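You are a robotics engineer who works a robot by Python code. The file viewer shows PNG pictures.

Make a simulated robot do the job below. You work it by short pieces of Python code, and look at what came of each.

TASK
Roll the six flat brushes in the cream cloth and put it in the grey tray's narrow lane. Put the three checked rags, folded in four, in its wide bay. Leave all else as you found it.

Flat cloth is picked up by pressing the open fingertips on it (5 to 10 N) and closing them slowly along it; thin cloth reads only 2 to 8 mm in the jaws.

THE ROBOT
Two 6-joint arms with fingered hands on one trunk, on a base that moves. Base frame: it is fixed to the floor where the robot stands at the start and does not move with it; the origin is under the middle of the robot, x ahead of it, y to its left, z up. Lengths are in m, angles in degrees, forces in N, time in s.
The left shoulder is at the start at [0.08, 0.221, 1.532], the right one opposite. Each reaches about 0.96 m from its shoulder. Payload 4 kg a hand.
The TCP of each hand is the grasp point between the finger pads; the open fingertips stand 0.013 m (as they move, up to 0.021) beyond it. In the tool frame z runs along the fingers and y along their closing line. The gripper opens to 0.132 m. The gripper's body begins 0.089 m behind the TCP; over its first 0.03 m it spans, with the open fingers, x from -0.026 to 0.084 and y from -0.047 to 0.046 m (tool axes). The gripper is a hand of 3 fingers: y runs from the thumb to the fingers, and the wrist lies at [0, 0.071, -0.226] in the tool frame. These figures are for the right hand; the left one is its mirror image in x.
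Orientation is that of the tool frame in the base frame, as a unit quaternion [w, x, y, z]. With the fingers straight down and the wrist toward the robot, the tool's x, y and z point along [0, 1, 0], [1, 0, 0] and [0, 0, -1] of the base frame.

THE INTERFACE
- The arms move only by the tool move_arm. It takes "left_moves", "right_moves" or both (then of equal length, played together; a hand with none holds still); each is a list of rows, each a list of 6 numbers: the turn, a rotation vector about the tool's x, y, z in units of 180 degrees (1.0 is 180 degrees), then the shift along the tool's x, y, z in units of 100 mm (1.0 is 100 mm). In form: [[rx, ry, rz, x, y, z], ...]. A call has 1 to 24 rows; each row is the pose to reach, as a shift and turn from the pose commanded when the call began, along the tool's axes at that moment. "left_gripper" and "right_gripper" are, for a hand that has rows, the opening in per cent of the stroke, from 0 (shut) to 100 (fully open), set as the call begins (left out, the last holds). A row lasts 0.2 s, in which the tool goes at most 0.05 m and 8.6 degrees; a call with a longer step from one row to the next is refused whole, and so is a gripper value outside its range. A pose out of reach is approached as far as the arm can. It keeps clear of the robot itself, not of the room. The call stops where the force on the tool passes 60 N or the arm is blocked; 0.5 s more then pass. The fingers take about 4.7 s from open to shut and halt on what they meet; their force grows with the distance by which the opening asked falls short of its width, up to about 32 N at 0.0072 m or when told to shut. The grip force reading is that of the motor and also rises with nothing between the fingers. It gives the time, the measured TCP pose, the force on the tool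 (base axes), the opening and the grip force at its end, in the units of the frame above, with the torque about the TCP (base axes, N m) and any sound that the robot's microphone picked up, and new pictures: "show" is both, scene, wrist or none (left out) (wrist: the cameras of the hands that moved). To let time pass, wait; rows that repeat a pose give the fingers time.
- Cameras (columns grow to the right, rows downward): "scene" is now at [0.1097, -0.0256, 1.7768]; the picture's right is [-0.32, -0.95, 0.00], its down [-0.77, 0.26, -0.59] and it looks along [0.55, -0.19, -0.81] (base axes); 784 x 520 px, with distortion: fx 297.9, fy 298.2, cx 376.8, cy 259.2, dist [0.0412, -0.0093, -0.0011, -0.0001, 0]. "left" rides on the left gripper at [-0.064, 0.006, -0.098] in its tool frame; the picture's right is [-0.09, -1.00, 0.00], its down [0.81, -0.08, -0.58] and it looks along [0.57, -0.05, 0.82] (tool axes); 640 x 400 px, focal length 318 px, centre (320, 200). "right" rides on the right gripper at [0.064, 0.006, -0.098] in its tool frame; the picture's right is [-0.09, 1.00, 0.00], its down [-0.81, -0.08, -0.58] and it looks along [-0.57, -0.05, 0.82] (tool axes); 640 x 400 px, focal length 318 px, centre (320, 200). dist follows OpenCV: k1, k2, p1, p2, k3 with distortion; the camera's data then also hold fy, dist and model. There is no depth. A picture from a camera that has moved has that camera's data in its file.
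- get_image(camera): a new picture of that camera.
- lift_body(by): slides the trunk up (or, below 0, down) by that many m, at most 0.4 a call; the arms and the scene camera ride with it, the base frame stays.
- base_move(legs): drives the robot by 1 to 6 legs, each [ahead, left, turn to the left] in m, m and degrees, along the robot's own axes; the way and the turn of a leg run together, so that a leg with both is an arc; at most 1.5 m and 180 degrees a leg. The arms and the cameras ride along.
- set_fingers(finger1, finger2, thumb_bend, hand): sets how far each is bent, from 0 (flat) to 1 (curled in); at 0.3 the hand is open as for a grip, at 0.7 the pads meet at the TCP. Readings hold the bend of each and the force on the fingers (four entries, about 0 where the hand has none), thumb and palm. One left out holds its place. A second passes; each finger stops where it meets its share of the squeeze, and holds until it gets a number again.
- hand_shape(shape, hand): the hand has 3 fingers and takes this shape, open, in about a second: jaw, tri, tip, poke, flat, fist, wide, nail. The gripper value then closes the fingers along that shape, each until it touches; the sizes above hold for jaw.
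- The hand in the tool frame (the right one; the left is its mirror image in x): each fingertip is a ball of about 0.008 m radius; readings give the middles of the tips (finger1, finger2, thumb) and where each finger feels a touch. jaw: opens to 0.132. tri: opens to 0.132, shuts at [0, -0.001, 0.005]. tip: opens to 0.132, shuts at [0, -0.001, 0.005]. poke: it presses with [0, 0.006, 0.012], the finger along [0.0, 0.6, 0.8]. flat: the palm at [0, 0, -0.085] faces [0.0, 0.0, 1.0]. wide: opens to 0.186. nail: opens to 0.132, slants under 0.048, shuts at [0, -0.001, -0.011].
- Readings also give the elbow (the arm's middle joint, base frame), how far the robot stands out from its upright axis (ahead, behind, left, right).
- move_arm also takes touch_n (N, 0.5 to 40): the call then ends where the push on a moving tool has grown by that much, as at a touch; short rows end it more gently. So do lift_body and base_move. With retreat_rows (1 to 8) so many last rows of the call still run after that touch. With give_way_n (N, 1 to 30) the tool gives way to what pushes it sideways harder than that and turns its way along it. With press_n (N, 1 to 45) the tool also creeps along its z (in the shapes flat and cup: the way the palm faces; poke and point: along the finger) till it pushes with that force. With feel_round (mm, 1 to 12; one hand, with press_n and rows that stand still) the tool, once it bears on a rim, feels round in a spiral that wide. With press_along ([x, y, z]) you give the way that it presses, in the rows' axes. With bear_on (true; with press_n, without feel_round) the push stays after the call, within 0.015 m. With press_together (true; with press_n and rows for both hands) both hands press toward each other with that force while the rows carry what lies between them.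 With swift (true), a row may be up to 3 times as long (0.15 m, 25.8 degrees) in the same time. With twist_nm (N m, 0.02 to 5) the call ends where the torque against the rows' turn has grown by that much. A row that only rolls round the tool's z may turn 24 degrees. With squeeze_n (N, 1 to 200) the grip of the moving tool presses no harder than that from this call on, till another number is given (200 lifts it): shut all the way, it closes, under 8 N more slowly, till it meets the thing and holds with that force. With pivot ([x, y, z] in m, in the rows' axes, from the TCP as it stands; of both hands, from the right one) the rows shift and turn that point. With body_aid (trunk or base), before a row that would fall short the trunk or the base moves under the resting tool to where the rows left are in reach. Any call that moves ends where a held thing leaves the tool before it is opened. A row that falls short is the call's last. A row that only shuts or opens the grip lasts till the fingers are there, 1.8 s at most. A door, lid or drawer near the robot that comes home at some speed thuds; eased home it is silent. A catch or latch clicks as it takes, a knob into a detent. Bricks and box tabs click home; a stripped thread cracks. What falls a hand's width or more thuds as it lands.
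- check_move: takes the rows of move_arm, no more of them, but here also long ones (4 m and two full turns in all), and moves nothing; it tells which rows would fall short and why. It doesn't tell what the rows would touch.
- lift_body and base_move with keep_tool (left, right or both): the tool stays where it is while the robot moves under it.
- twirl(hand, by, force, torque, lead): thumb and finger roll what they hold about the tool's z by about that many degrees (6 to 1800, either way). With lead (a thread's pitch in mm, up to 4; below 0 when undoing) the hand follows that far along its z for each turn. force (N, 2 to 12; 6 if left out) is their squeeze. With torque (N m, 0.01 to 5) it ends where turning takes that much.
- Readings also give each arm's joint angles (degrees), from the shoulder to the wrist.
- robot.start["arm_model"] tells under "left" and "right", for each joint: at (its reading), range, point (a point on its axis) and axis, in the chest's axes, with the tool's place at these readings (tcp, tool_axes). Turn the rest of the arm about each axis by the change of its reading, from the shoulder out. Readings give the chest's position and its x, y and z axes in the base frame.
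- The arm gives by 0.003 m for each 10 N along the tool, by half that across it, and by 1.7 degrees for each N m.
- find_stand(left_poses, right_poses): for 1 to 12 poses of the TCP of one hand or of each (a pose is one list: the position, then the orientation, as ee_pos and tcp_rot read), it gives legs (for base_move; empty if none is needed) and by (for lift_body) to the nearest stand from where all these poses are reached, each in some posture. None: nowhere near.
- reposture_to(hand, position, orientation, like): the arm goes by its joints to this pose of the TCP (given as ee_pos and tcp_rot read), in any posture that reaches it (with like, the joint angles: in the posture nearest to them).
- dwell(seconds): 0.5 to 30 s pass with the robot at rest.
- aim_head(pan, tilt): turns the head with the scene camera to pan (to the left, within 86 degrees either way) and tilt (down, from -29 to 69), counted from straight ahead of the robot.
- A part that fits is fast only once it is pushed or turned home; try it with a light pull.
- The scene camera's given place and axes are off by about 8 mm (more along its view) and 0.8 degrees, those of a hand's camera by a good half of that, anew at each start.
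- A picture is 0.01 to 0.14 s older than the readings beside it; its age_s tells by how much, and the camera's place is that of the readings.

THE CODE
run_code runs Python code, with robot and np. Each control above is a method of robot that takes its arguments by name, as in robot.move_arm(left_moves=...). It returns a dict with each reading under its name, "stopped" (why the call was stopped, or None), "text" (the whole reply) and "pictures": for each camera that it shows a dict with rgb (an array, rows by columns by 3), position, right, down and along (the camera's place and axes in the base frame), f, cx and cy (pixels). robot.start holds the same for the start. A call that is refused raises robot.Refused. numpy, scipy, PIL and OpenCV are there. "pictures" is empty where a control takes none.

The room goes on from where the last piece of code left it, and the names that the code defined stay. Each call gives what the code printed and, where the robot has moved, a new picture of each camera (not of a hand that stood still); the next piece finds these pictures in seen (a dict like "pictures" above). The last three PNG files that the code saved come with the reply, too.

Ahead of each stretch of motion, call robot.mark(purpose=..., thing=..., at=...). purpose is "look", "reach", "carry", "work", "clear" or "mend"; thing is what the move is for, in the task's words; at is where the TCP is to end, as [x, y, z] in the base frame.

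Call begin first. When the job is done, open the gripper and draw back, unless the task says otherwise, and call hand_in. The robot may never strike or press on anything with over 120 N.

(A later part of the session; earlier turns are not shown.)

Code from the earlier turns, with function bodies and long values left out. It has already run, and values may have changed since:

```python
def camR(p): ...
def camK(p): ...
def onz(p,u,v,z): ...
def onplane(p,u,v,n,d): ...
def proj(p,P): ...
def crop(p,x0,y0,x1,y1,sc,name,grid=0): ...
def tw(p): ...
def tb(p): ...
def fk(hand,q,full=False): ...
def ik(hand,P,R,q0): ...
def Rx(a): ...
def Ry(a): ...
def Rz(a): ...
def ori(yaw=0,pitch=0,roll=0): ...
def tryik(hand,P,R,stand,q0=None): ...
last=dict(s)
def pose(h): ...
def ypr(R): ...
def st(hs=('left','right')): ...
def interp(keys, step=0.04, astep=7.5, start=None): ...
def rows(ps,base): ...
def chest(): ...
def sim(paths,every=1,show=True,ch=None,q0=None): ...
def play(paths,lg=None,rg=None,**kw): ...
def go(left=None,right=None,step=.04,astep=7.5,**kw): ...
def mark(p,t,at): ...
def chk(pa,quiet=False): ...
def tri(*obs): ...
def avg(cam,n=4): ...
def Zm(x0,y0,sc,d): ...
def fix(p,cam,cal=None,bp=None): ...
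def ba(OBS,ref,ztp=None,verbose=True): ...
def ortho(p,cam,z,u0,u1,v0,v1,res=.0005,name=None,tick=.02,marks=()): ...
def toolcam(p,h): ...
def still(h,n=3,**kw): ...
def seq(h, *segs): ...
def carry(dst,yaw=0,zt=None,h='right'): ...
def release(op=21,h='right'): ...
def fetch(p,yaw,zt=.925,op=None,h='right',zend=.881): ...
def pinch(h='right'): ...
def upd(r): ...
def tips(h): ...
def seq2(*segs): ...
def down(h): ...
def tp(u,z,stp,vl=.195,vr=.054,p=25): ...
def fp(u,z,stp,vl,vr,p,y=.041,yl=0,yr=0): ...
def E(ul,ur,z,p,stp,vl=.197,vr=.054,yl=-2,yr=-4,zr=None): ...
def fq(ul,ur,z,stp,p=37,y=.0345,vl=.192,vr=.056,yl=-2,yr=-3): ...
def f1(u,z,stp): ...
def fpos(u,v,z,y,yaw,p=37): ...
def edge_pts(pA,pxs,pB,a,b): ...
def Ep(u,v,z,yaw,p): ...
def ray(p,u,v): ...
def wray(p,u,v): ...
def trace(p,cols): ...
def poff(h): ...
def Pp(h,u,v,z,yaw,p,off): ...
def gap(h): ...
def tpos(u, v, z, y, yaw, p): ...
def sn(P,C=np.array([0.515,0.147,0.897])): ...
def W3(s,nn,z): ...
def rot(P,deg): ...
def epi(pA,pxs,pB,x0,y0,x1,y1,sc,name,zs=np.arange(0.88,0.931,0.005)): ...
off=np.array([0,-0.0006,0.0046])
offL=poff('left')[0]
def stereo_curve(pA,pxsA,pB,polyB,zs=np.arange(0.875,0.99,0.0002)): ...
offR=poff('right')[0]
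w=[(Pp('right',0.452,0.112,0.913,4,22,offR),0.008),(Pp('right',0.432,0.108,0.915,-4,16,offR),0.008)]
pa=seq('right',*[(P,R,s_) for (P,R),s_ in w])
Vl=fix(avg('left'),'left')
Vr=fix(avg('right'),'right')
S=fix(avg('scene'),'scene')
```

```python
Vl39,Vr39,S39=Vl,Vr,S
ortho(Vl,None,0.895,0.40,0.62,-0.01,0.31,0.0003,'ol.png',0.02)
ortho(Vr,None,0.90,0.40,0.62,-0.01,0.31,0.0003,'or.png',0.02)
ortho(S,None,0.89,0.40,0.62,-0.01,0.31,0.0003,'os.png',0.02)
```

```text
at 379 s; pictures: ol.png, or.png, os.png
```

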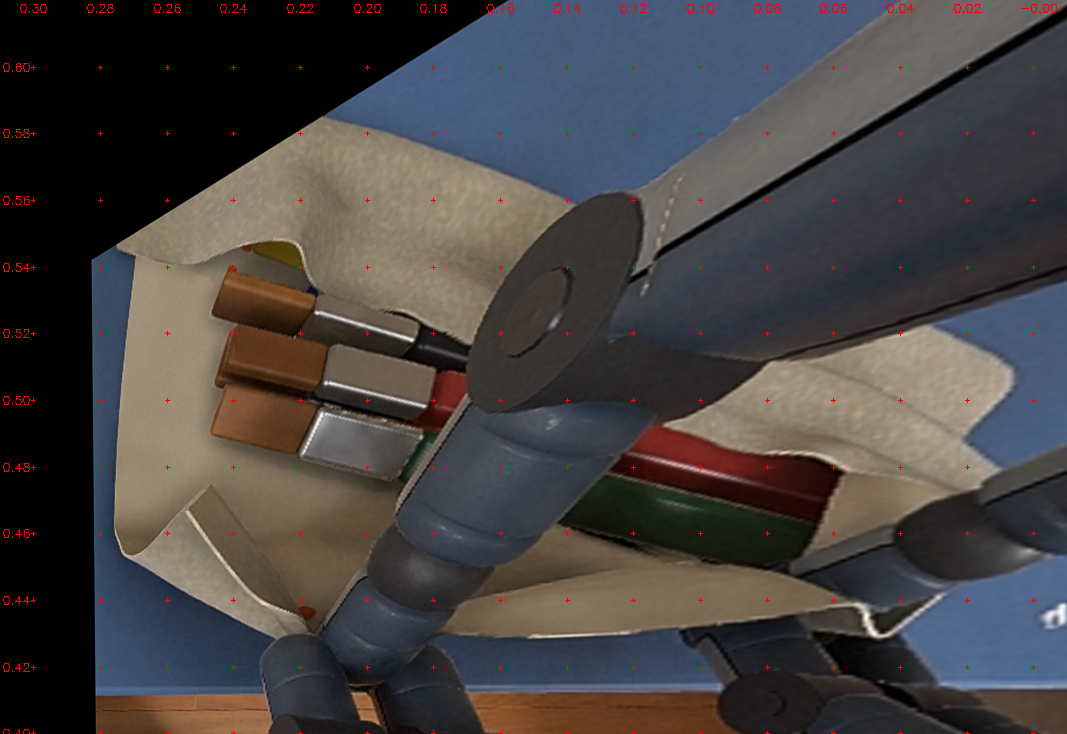

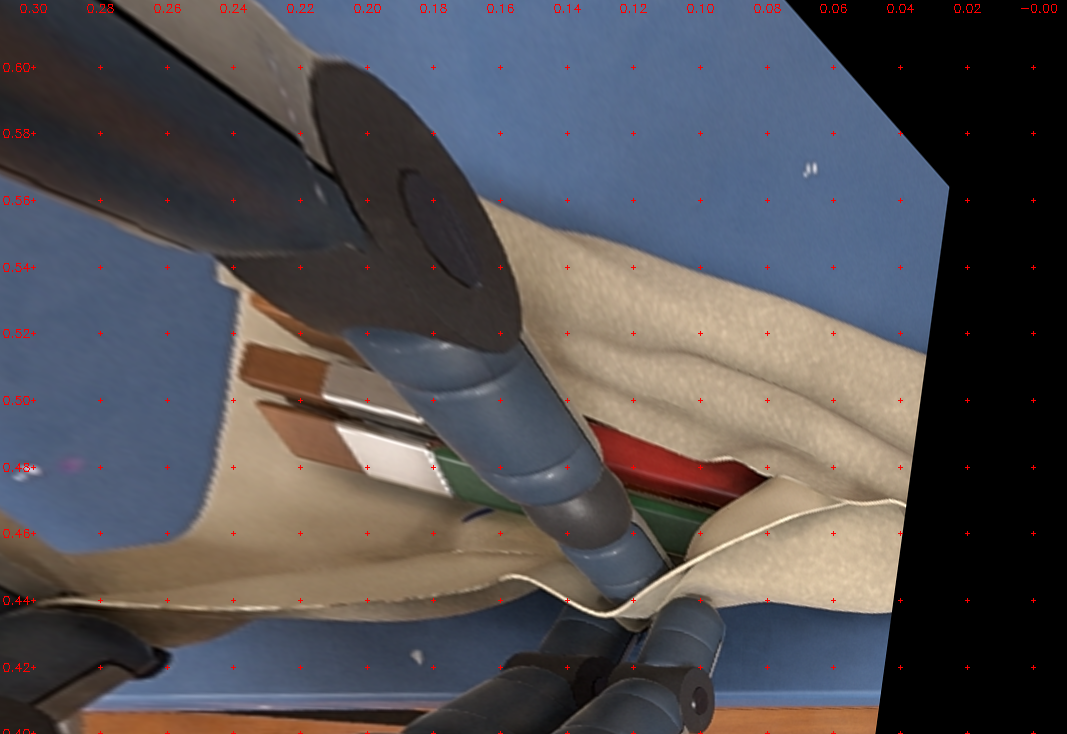

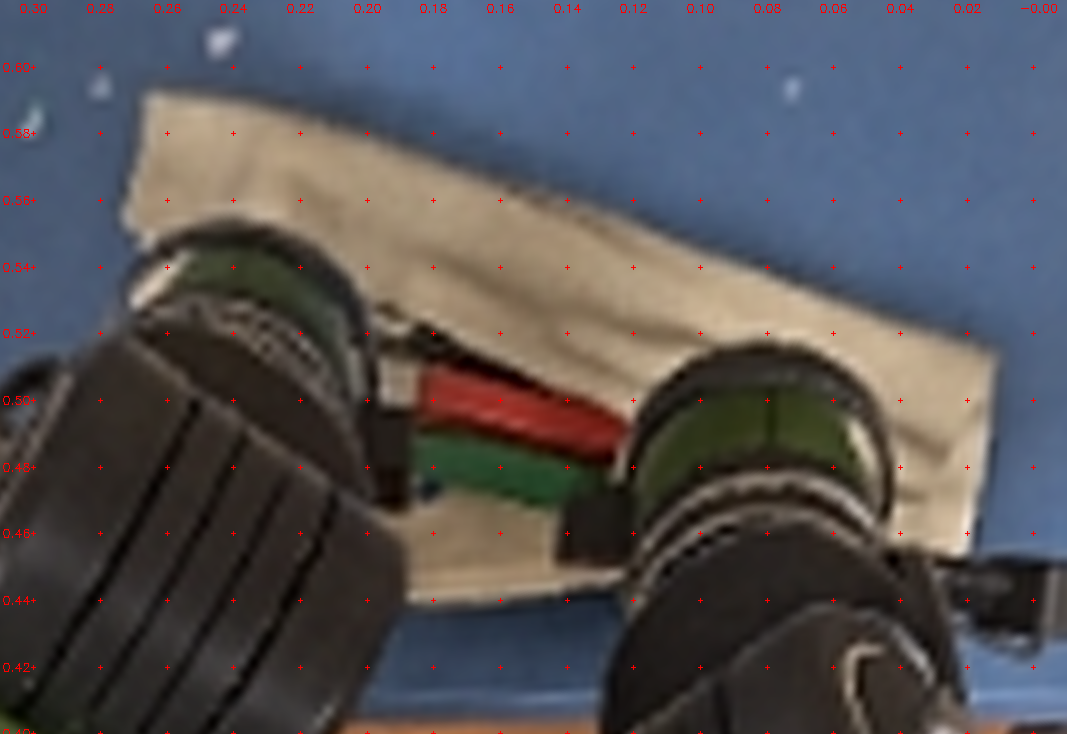

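```python
mark('mend','cream cloth',(0.432,0.085,0.908))
# thumb-tip referenced poses, opening 16% -> half distance ~0.018
y16=0.0185
A=tpos(0.447,0.107,0.916,y16,-4,22); B=tpos(0.449,0.098,0.911,y16,-2,28); C=tpos(0.449,0.085,0.910,y16,0,30)
pa=seq('right',(*A,0.005),(*B,0.006),(*C,0.008))
chk(pa)
```

```text
every row is in reach
right fingertips at the last pose, as now bent (base frame): [[0.428, -0.076, 0.896], [0.438, -0.054, 0.895], [0.441, -0.068, 0.902]]
at 379 s; pictures: scene
```

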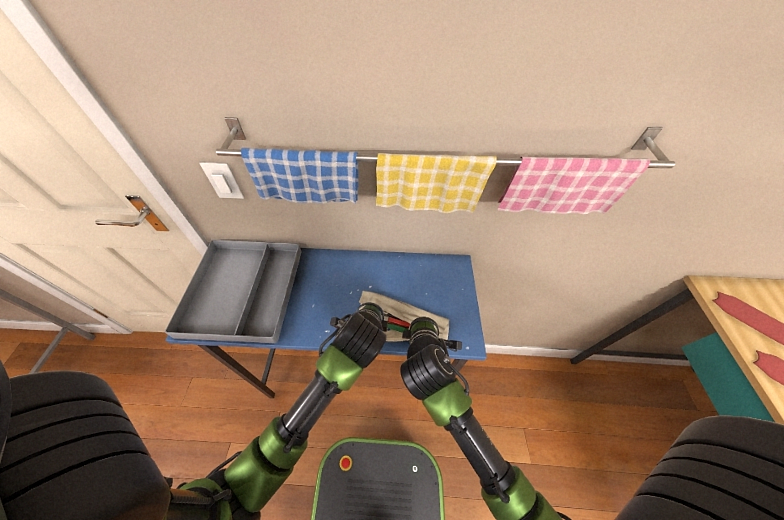

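```python
pa=seq('right',(*A,0.003),(*B,0.006),(*C,0.008))
r=play(pa,rg=16)
st(); print(tips('right'),gap('right'),gap('left'))
Vl=fix(avg('left'),'left'); Vr=fix(avg('right'),'right'); S=fix(avg('scene'),'scene')
crop(Vl,280,180,520,400,4.5,'l.png'); crop(Vr,140,0,460,300,3.6,'r.png')
```

```text
t 381.2 stopped None
left [0.4198 0.2299 0.9354] ypr [-5.1  3.3 -0.4] F [-0.4 -0.5 -0.1] open 0.0 grip 32.7 [0.1, 0.1, 0.0, 0.0, 0.0, 0.1] q [-37.6, -13.3, 0.0, 126.2, -22.3, -75.4, -149.4]
right [0.4303 0.0847 0.9037] ypr [-0.2 29.9 -0.1] F [-5.2 -0.1  0.5] open 0.0218 grip 0.0 [0.1, 0.0, 0.1, 0.0, 0.1, 0.0] q [-39.8, -30.6, 0.0, 122.7, -58.6, -45.2, -114.8]
[[0.4171 0.0729 0.8901]
 [0.4157 0.0967 0.8897]
 [0.45   0.0846 0.9102]] 0.0393 0.0068
at 381 s; pictures: scene, right, l.png, r.png
```

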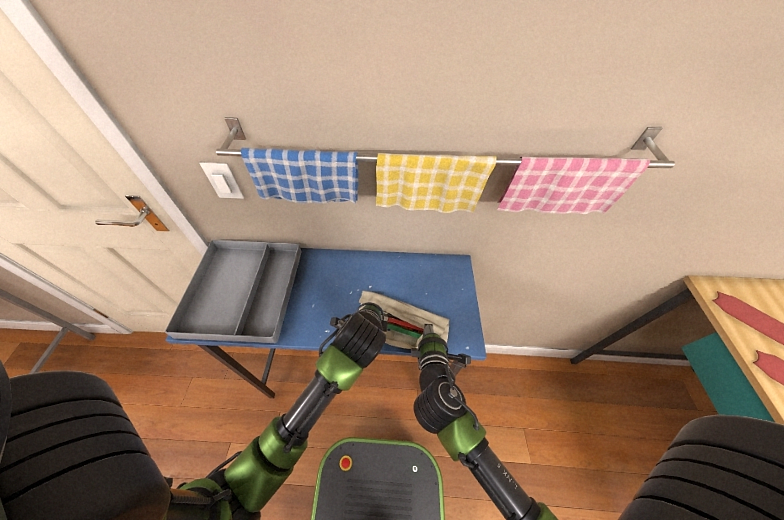

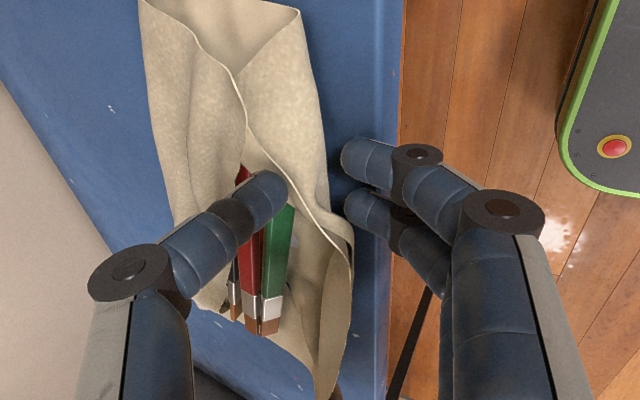

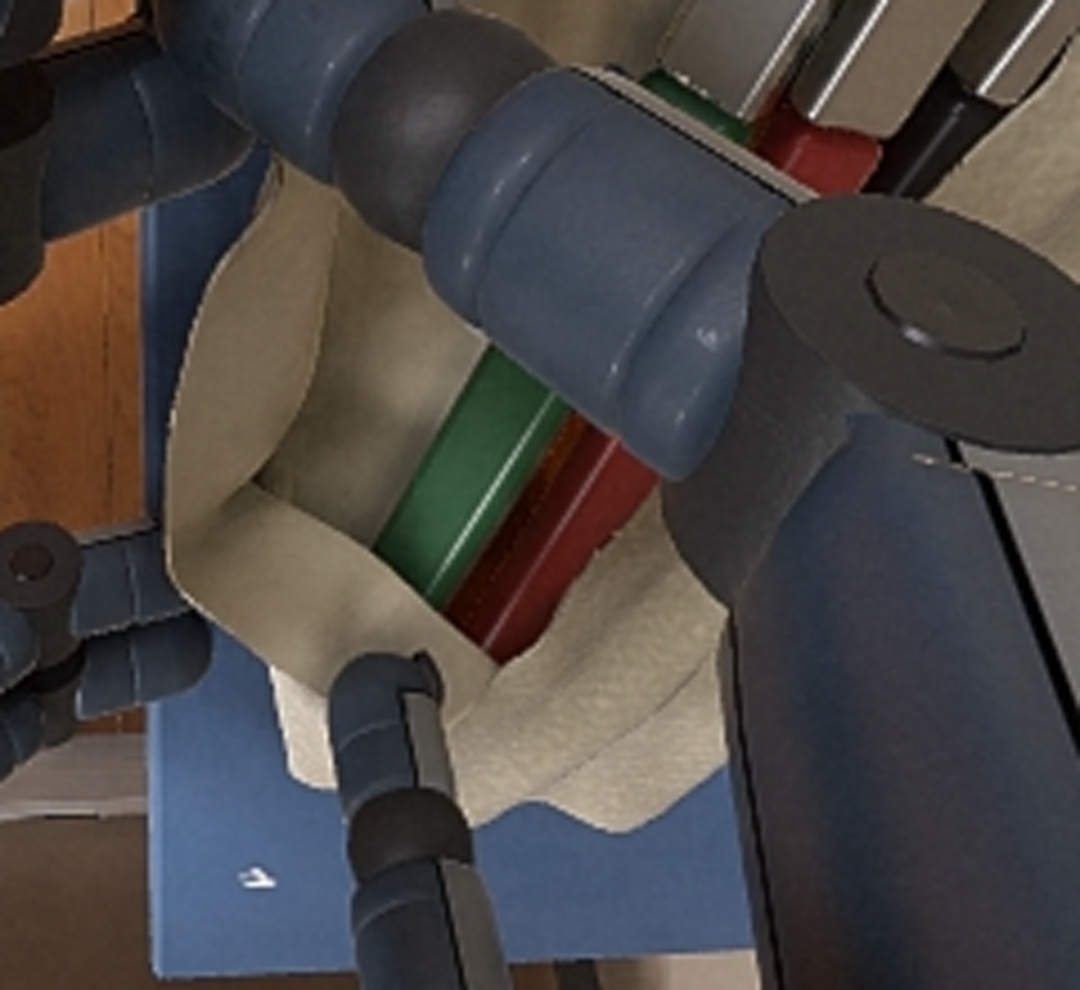

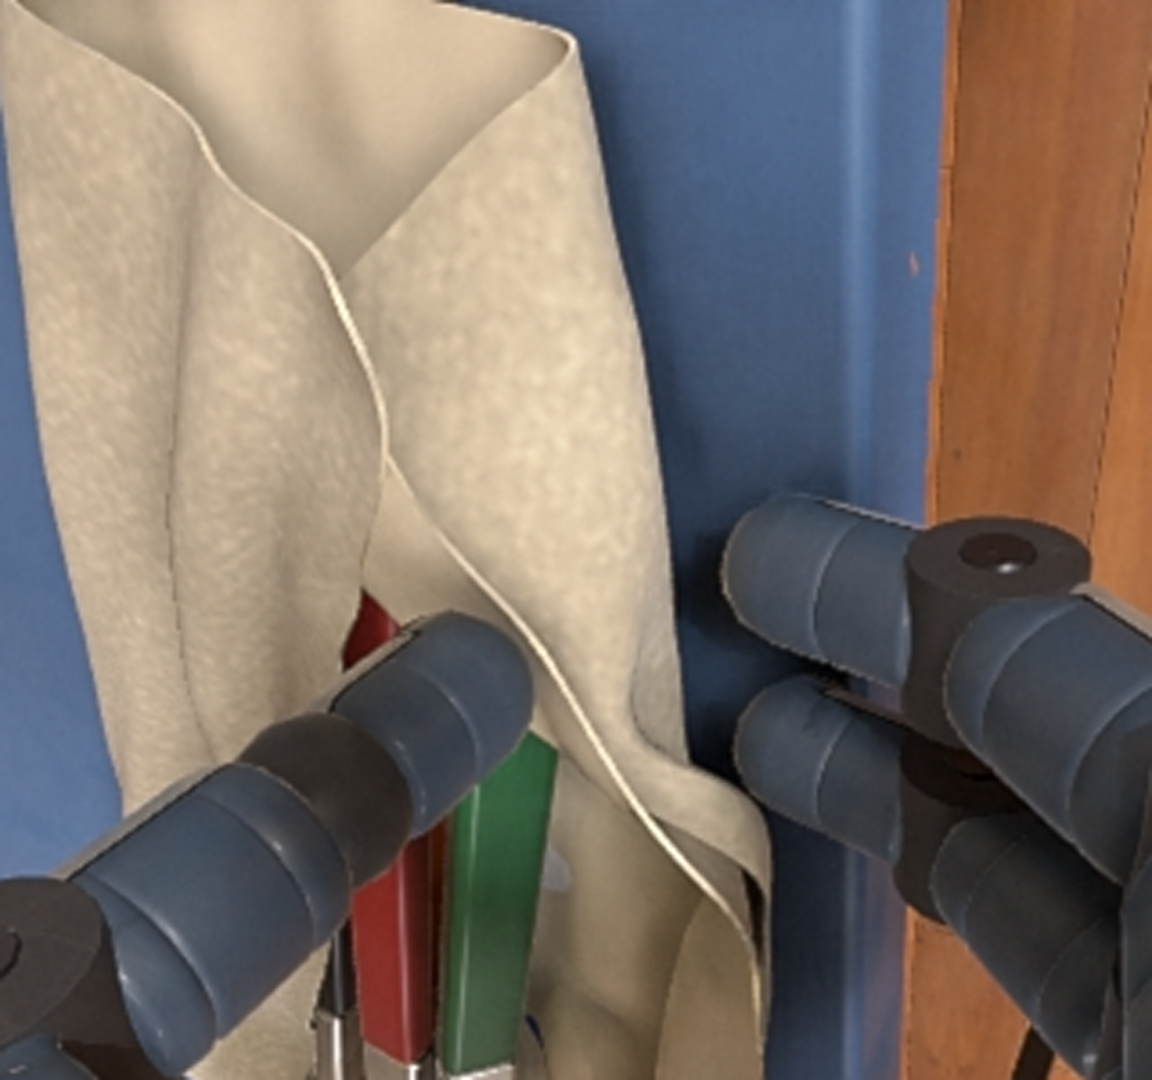

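```python
Vl40,Vr40,S40=Vl,Vr,S
crop(Vl,310,280,430,380,9,'l.png',grid=10); crop(Vr,190,40,370,280,4.5,'r.png',grid=10)
edgeR=[(235,78),(244,103),(247,127),(262,148),(283,171),(298,195),(315,222),(335,247),(347,260),(352,280)]
for o in stereo_curve(Vl,[(317,295),(320,311),(330,320),(341,329),(352,335)],Vr,edgeR): print(o)
print('cross fold',tri((Vl,391,327),(Vr,241,164)))
print('cross edge',tri((Vl,378,342),(Vr,247,127)))
print('cam',tw(Vr['position']))
```

```text
(array([0.4162, 0.1214, 0.906 ]), np.float64(0.14))
(array([0.4182, 0.1073, 0.908 ]), np.float64(0.2))
(array([0.4251, 0.0981, 0.9088]), np.float64(0.1))
(array([0.4331, 0.0867, 0.9086]), np.float64(0.27))
(array([0.442 , 0.0752, 0.9064]), np.float64(0.06))
cross fold (array([0.4705, 0.0779, 0.9021]), [1.3, 2.1])
cross edge (array([0.4624, 0.0596, 0.9024]), [2.2, 4.0])
cam [0.3738 0.0139 0.9893]
at 381 s; pictures: l.png, r.png
```

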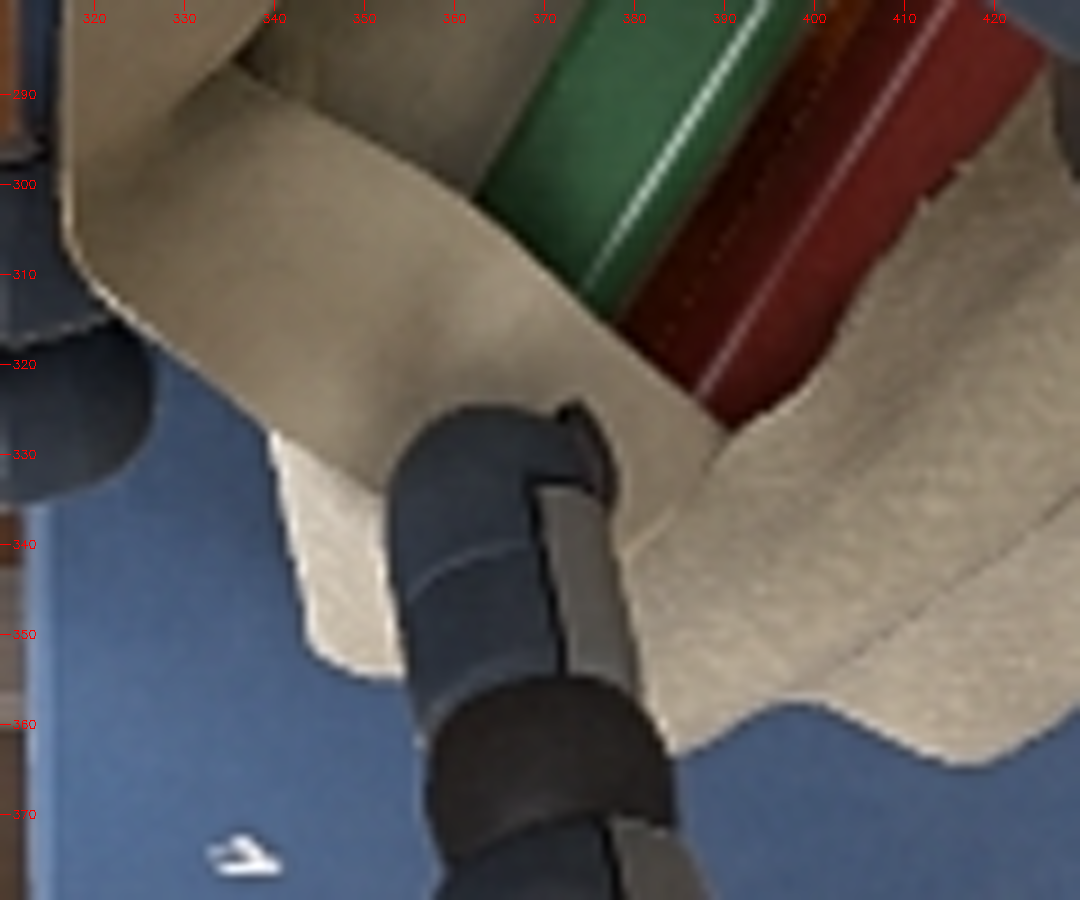

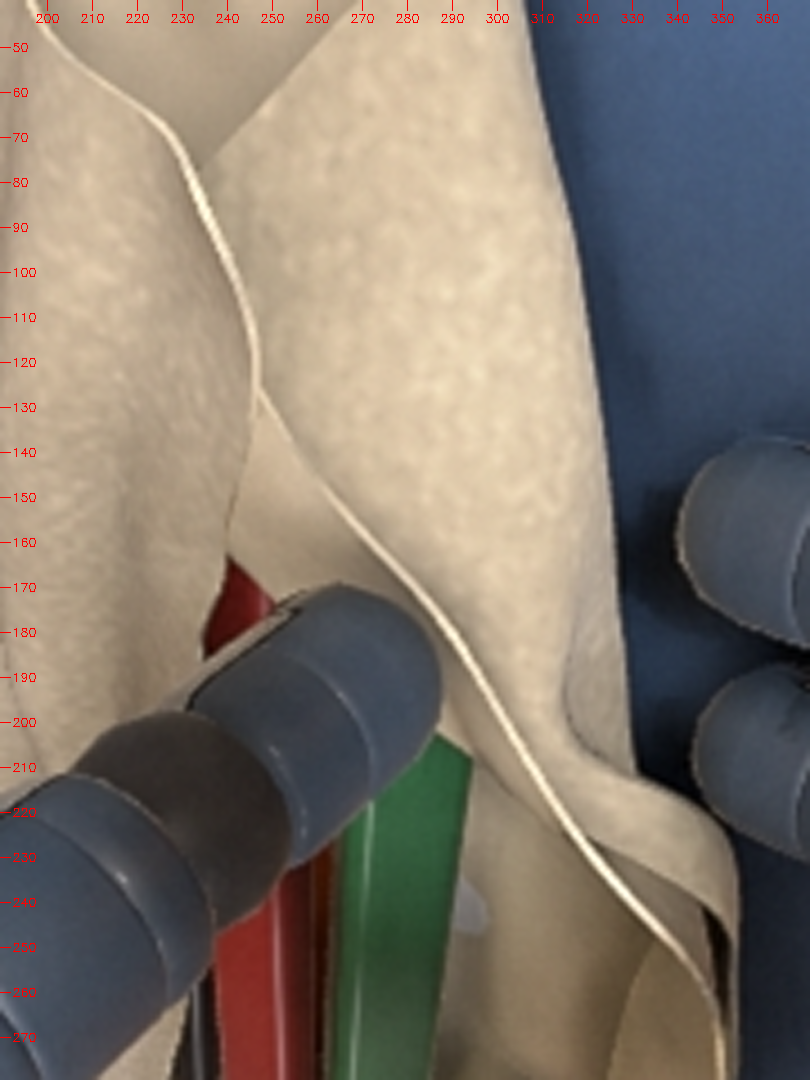

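```python
mark('mend','cream cloth',(0.416,0.066,0.903))
y16=0.0196
A=tpos(0.453,0.080,0.916,y16,0,27); B=tpos(0.458,0.069,0.914,y16,0,25); C=tpos(0.457,0.068,0.9085,y16,0,25); D=tpos(0.433,0.066,0.906,y16,0,24)
pa=seq('right',(*A,0.008),(*B,0.012),(*C,0.006),(*D,0.006))
chk(pa)
r=play(pa)
st(); print(tips('right'),gap('right'),gap('left'),last['right_finger_forces'] if 'right_finger_forces' in last else '')
Vl=fix(avg('left'),'left'); Vr=fix(avg('right'),'right'); S=fix(avg('scene'),'scene')
crop(Vl,280,220,480,400,5.5,'l.png'); crop(Vr,140,0,460,300,3.6,'r.png')
```

```text
every row is in reach
right fingertips at the last pose, as now bent (base frame): [[0.395, -0.084, 0.89], [0.402, -0.061, 0.89], [0.431, -0.084, 0.907]]
t 383.7 stopped None
left [0.4194 0.2295 0.935 ] ypr [-5.1  3.3 -0.4] F [ 0.1 -0.5 -0.1] open 0.0 grip 32.0 [0.0, 0.0, 0.0, 0.1, 0.0, 0.0] q [-37.7, -13.3, 0.0, 126.2, -22.3, -75.4, -149.3]
right [0.4143 0.0653 0.9022] ypr [-0.1 24.  -0.2] F [-4.3  0.1  0.1] open 0.0218 grip 0.1 [0.0, 0.0, 0.0, 0.0, 0.0, 0.1] q [-34.7, -32.4, 0.0, 126.2, -46.8, -45.1, -126.3]
[[0.3998 0.0534 0.8901]
 [0.3983 0.0772 0.8898]
 [0.4346 0.0652 0.9066]] 0.0393 0.0068
at 384 s; pictures: scene, right, l.png, r.png
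```

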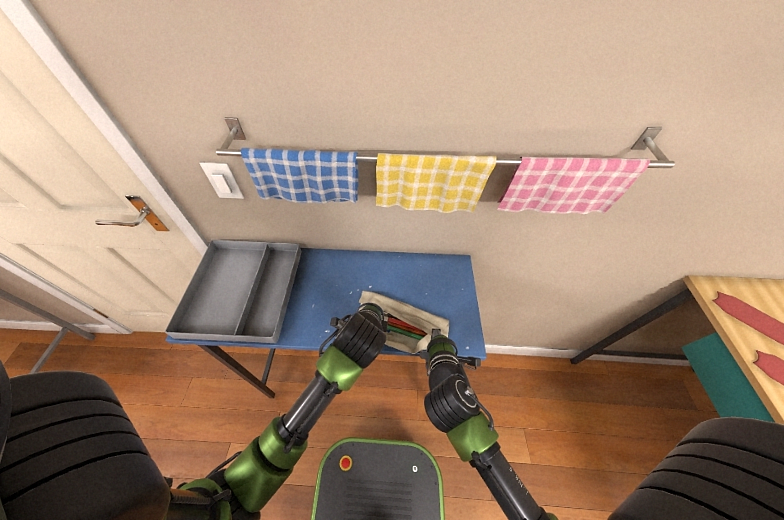

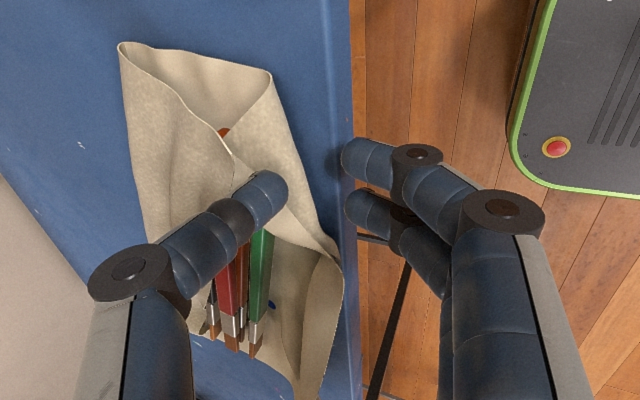

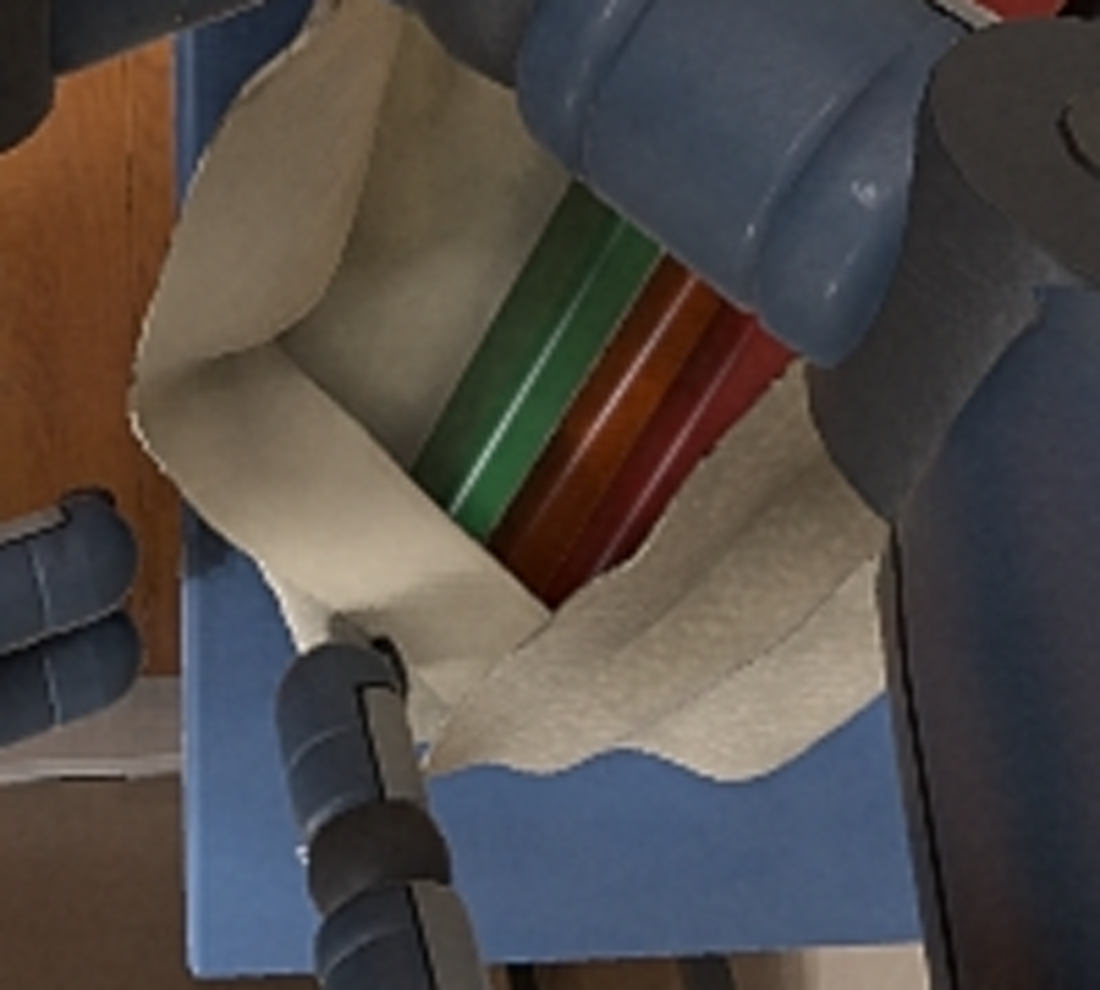

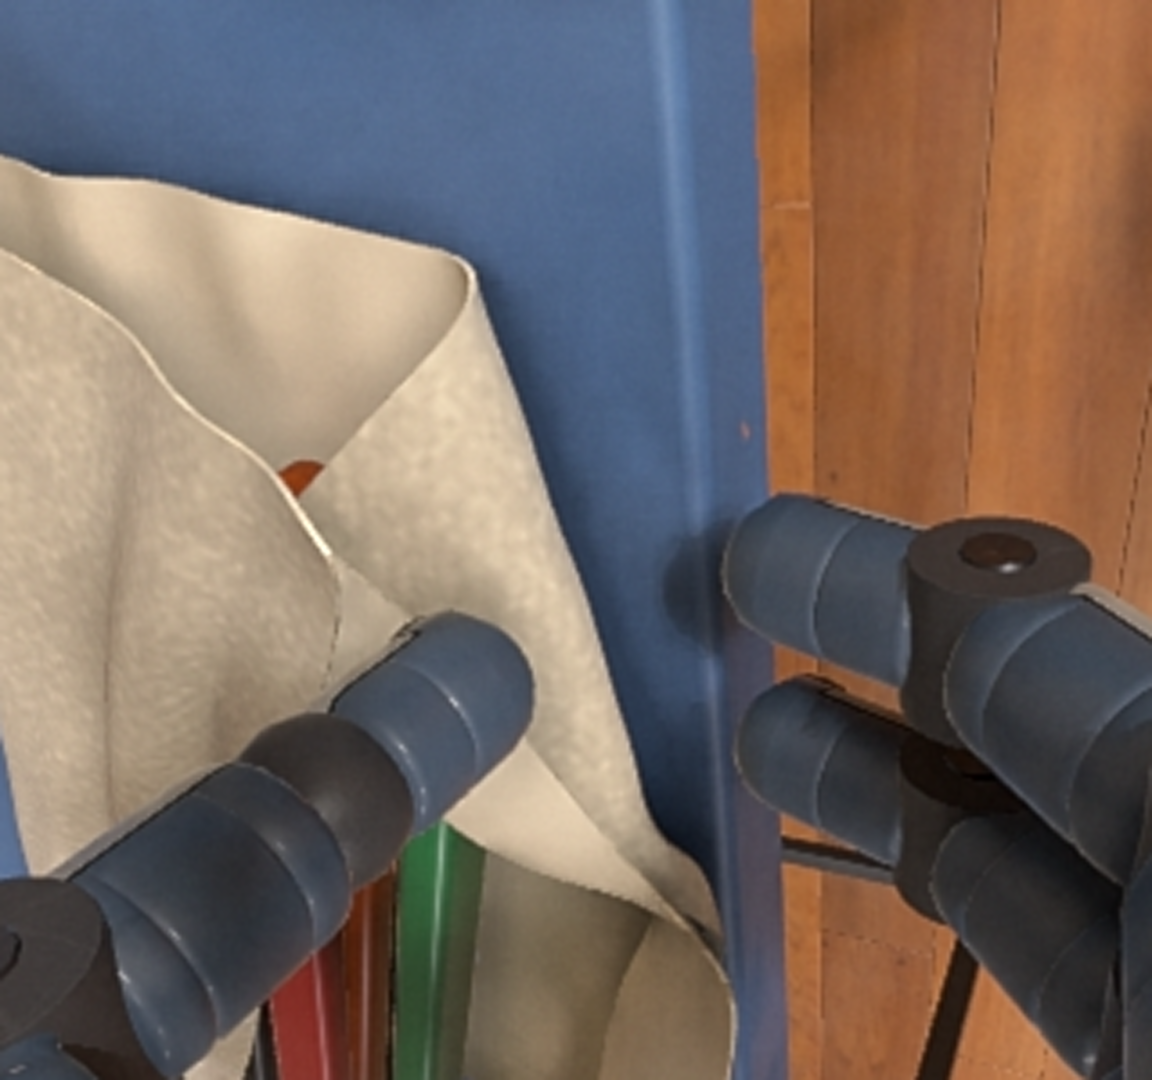

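```python
mark('mend','cream cloth',(0.485,0.243,0.97))
L1=Pp('left',0.43,0.232,0.942,-5,3,offL); L2=Pp('left',0.46,0.238,0.960,-3,3,offL); L3=Pp('left',0.485,0.243,0.966,0,3,offL)
R1=Pp('right',0.424,0.064,0.925,0,22,off); R2=Pp('right',0.44,0.062,0.945,0,20,off); R3=Pp('right',0.45,0.06,0.95,0,18,off)
pa=seq2((L1,R1,0.012),(L2,R2,0.012),(L3,R3,0.010))
chk(pa)
r=play(pa)
st(); print(tips('right'),gap('right'),gap('left'))
Vl=fix(avg('left'),'left'); Vr=fix(avg('right'),'right'); S=fix(avg('scene'),'scene')
crop(Vl,160,0,560,400,2.8,'l.png'); crop(Vr,140,0,500,400,2.8,'r.png')
```

```text
every row is in reach
left fingertips at the last pose, as now bent (base frame): [[0.54, 0.078, 0.965], [0.532, 0.055, 0.967], [0.542, 0.064, 0.968]]
right fingertips at the last pose, as now bent (base frame): [[0.423, -0.1, 0.944], [0.431, -0.077, 0.943], [0.461, -0.101, 0.956]]
t 386.0 stopped None
left [0.485  0.2427 0.9696] ypr [0.2 2.9 0.2] F [-0.6 -0.5  0. ] open 0.0 grip 32.1 [0.1, 0.0, 0.0, 0.0, 0.0, 0.1] q [-30.1, -3.2, 0.0, 122.8, -20.4, -81.4, -153.9]
right [0.4482 0.0601 0.9535] ypr [ 0.1 18.2  0.1] F [-3.5 -0.4 -0.3] open 0.0218 grip 0.0 [0.0, 0.0, 0.1, 0.0, 0.0, 0.0] q [-25.4, -24.4, 0.0, 132.7, -26.2, -55.7, -150.3]
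[[0.4325 0.0482 0.9428]
 [0.4309 0.072  0.9428]
 [0.4688 0.06   0.9559]] 0.0393 0.0068
at 386 s; pictures: scene, right, left, l.png, r.png
```

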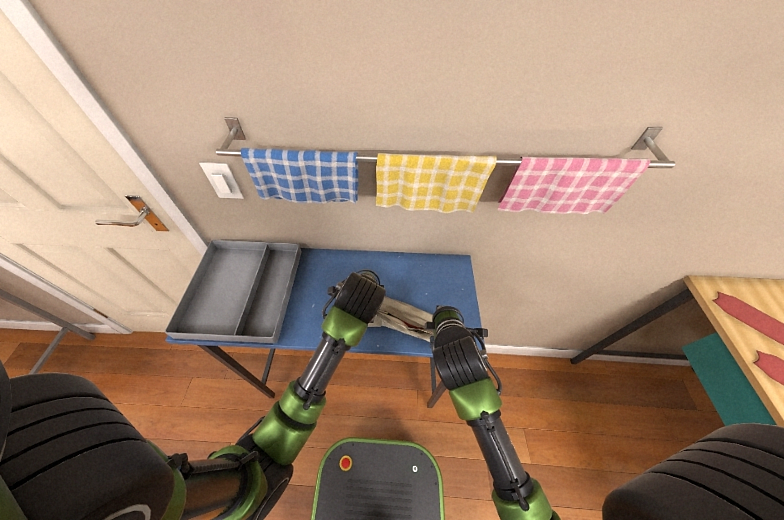

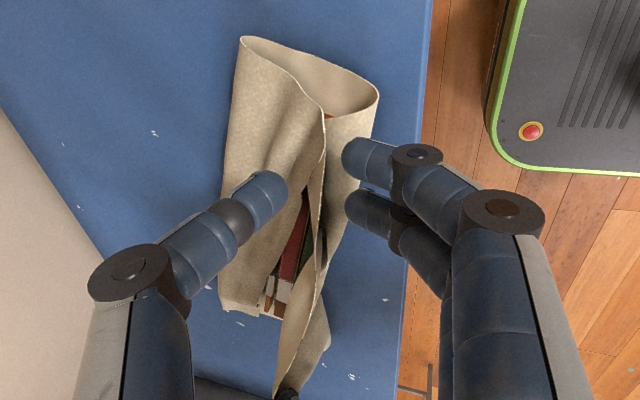

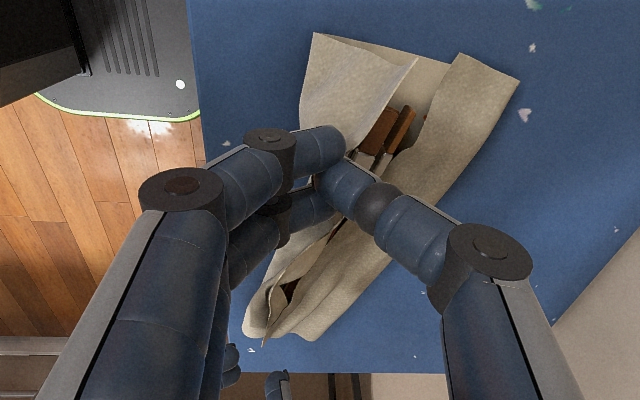

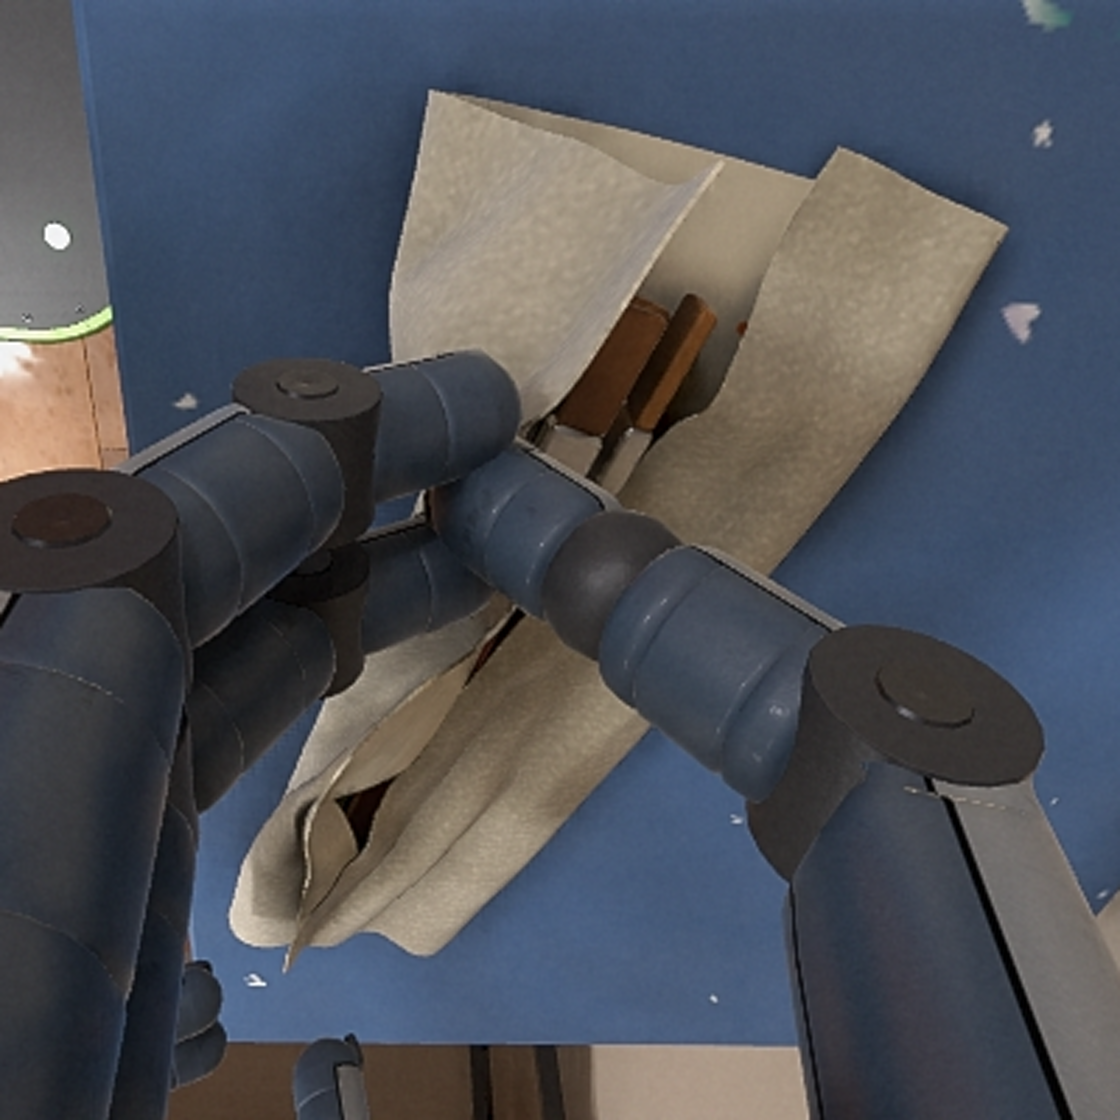

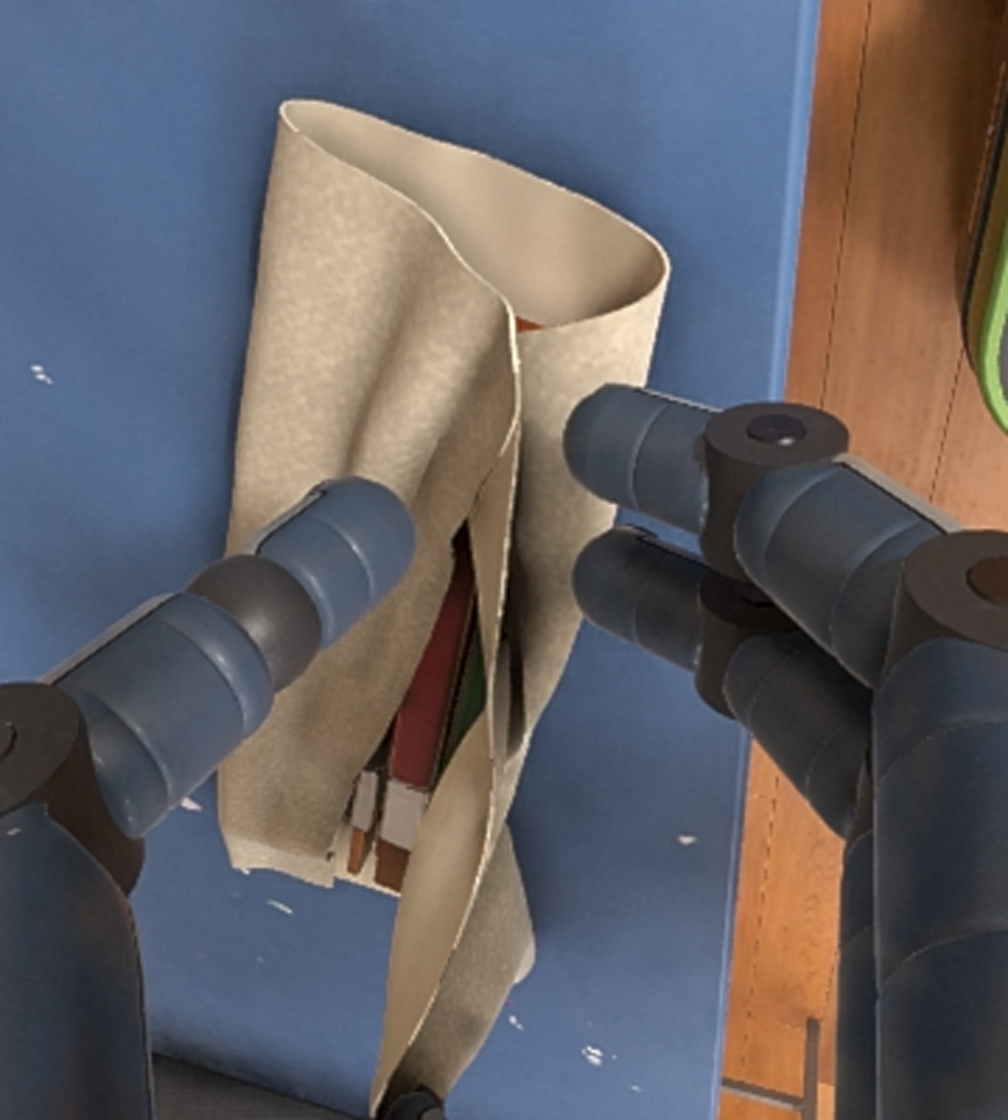

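```python
Vl41,Vr41,S41=Vl,Vr,S
crop(Vl,230,220,350,360,8,'l.png',grid=10); crop(Vr,270,80,370,340,4.3,'r.png',grid=10)
```

```text
at 386 s; pictures: l.png, r.png
```

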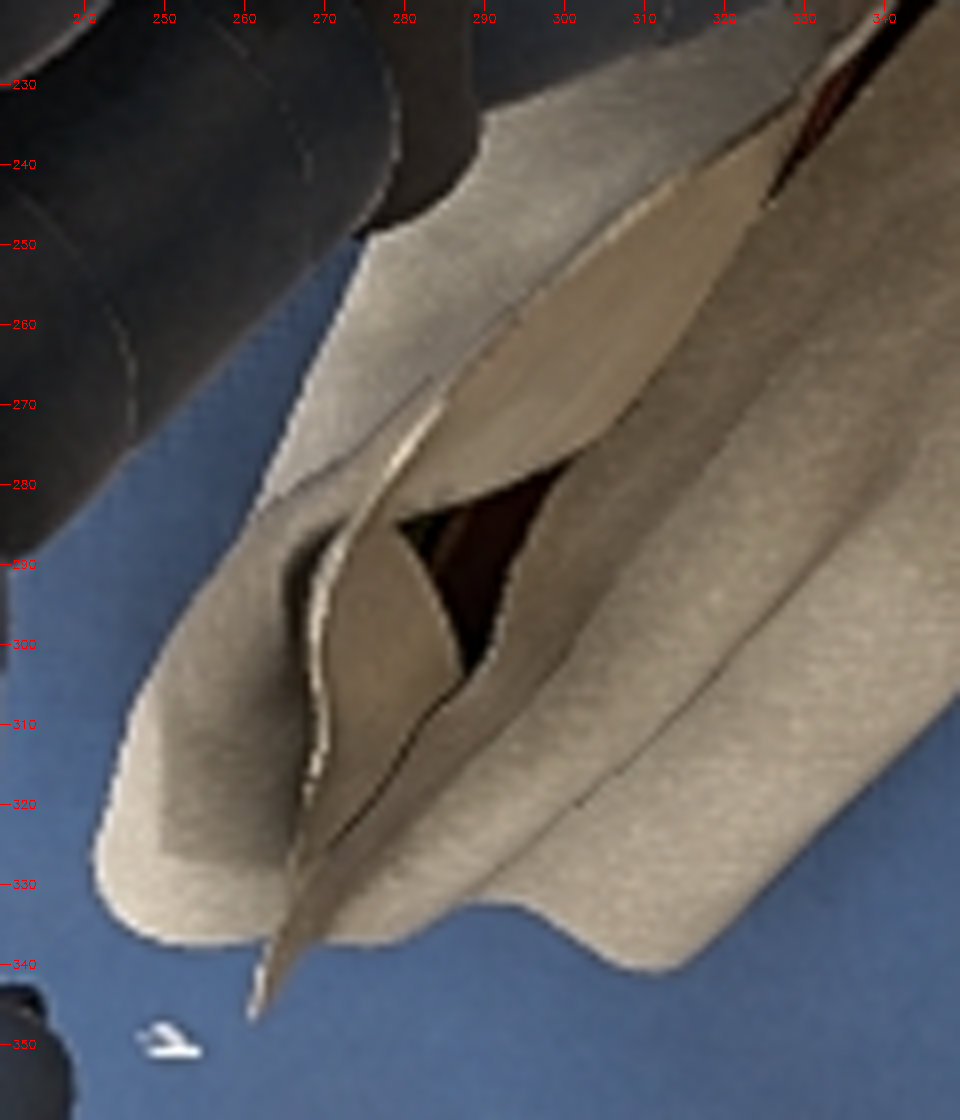

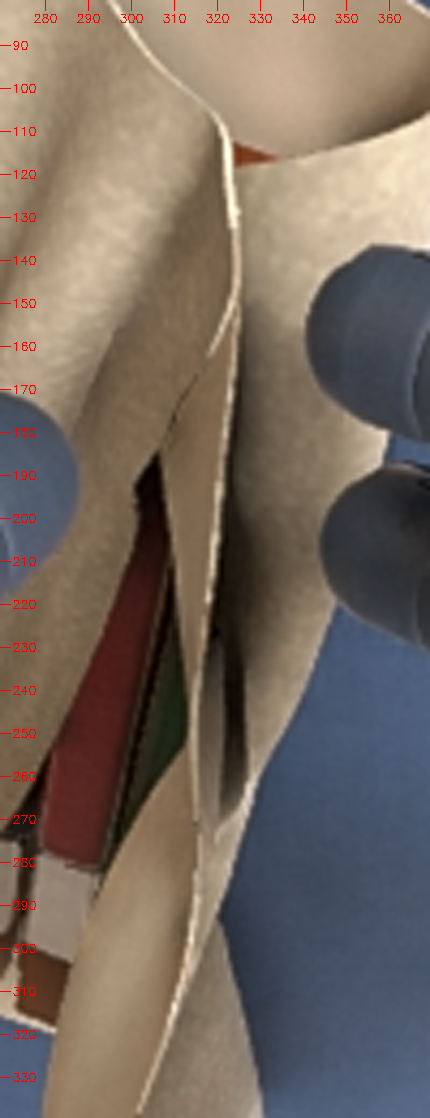

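```python
edgeR=[(324.5,140),(324,155),(322.5,175),(320.5,200),(317.5,222),(315,243),(315.5,270),(315,290),(311,310),(302,338)]
for o in stereo_curve(Vl,[(266,327),(268.5,318),(269.5,310),(269,298),(272,288),(278,279),(284,270),(300,253),(314,242)],Vr,edgeR): print(o)
print('cross edge',tri((Vl,266.5,328),(Vr,324,152)))
print('far corner',tri((Vl,261,347),(Vr,323.5,130)))
print('cross fold',tri((Vl,288,304),(Vr,306.5,185)))
print('near fold end',tri((Vl,243,331),(Vr,378,95)),'far fold end',tri((Vl,312,340),(Vr,243,37)))
print('left far corner',tri((Vl,459,53),(Vr,258,316)),'left far fold',tri((Vl,520,81),(Vr,224,309)),'black tip',tri((Vl,410,110),(Vr,267,311)))
ortho(Vr,None,0.90,0.40,0.62,-0.01,0.31,0.0003,'or.png',0.02)
ortho(Vl,None,0.90,0.40,0.62,-0.01,0.31,0.0003,'ol.png',0.02)
```

```text
(array([0.4573, 0.0686, 0.9204]), np.float64(0.01))
(array([0.4592, 0.0812, 0.9208]), np.float64(0.01))
(array([0.4628, 0.1482, 0.9616]), np.float64(0.05))
(array([0.4609, 0.132 , 0.9412]), np.float64(0.01))
(array([0.4624, 0.1383, 0.9384]), np.float64(0.15))
(array([0.4662, 0.1572, 0.9472]), np.float64(0.01))
(array([0.469 , 0.1306, 0.916 ]), np.float64(0.0))
(array([0.4774, 0.1788, 0.9474]), np.float64(7.15))
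(array([0.4845, 0.1851, 0.945 ]), np.float64(14.32))
cross edge (array([0.4573, 0.0599, 0.9157]), [0.0, 0.1])
far corner (array([0.4538, 0.0449, 0.9236]), [0.2, 0.3])
cross fold (array([0.4727, 0.0847, 0.9096]), [1.2, 1.7])
near fold end (array([0.4344, 0.0356, 0.9033]), [1.2, 2.3]) far fold end (array([0.5003, 0.0106, 0.8959]), [0.6, 1.2])
left far corner (array([0.5579, 0.2745, 0.8838]), [0.2, 0.1]) left far fold (array([0.5932, 0.2651, 0.8911]), [2.0, 1.1]) black tip (array([0.5358, 0.2439, 0.8943]), [0.5, 0.3])
at 386 s; pictures: or.png, ol.png
```

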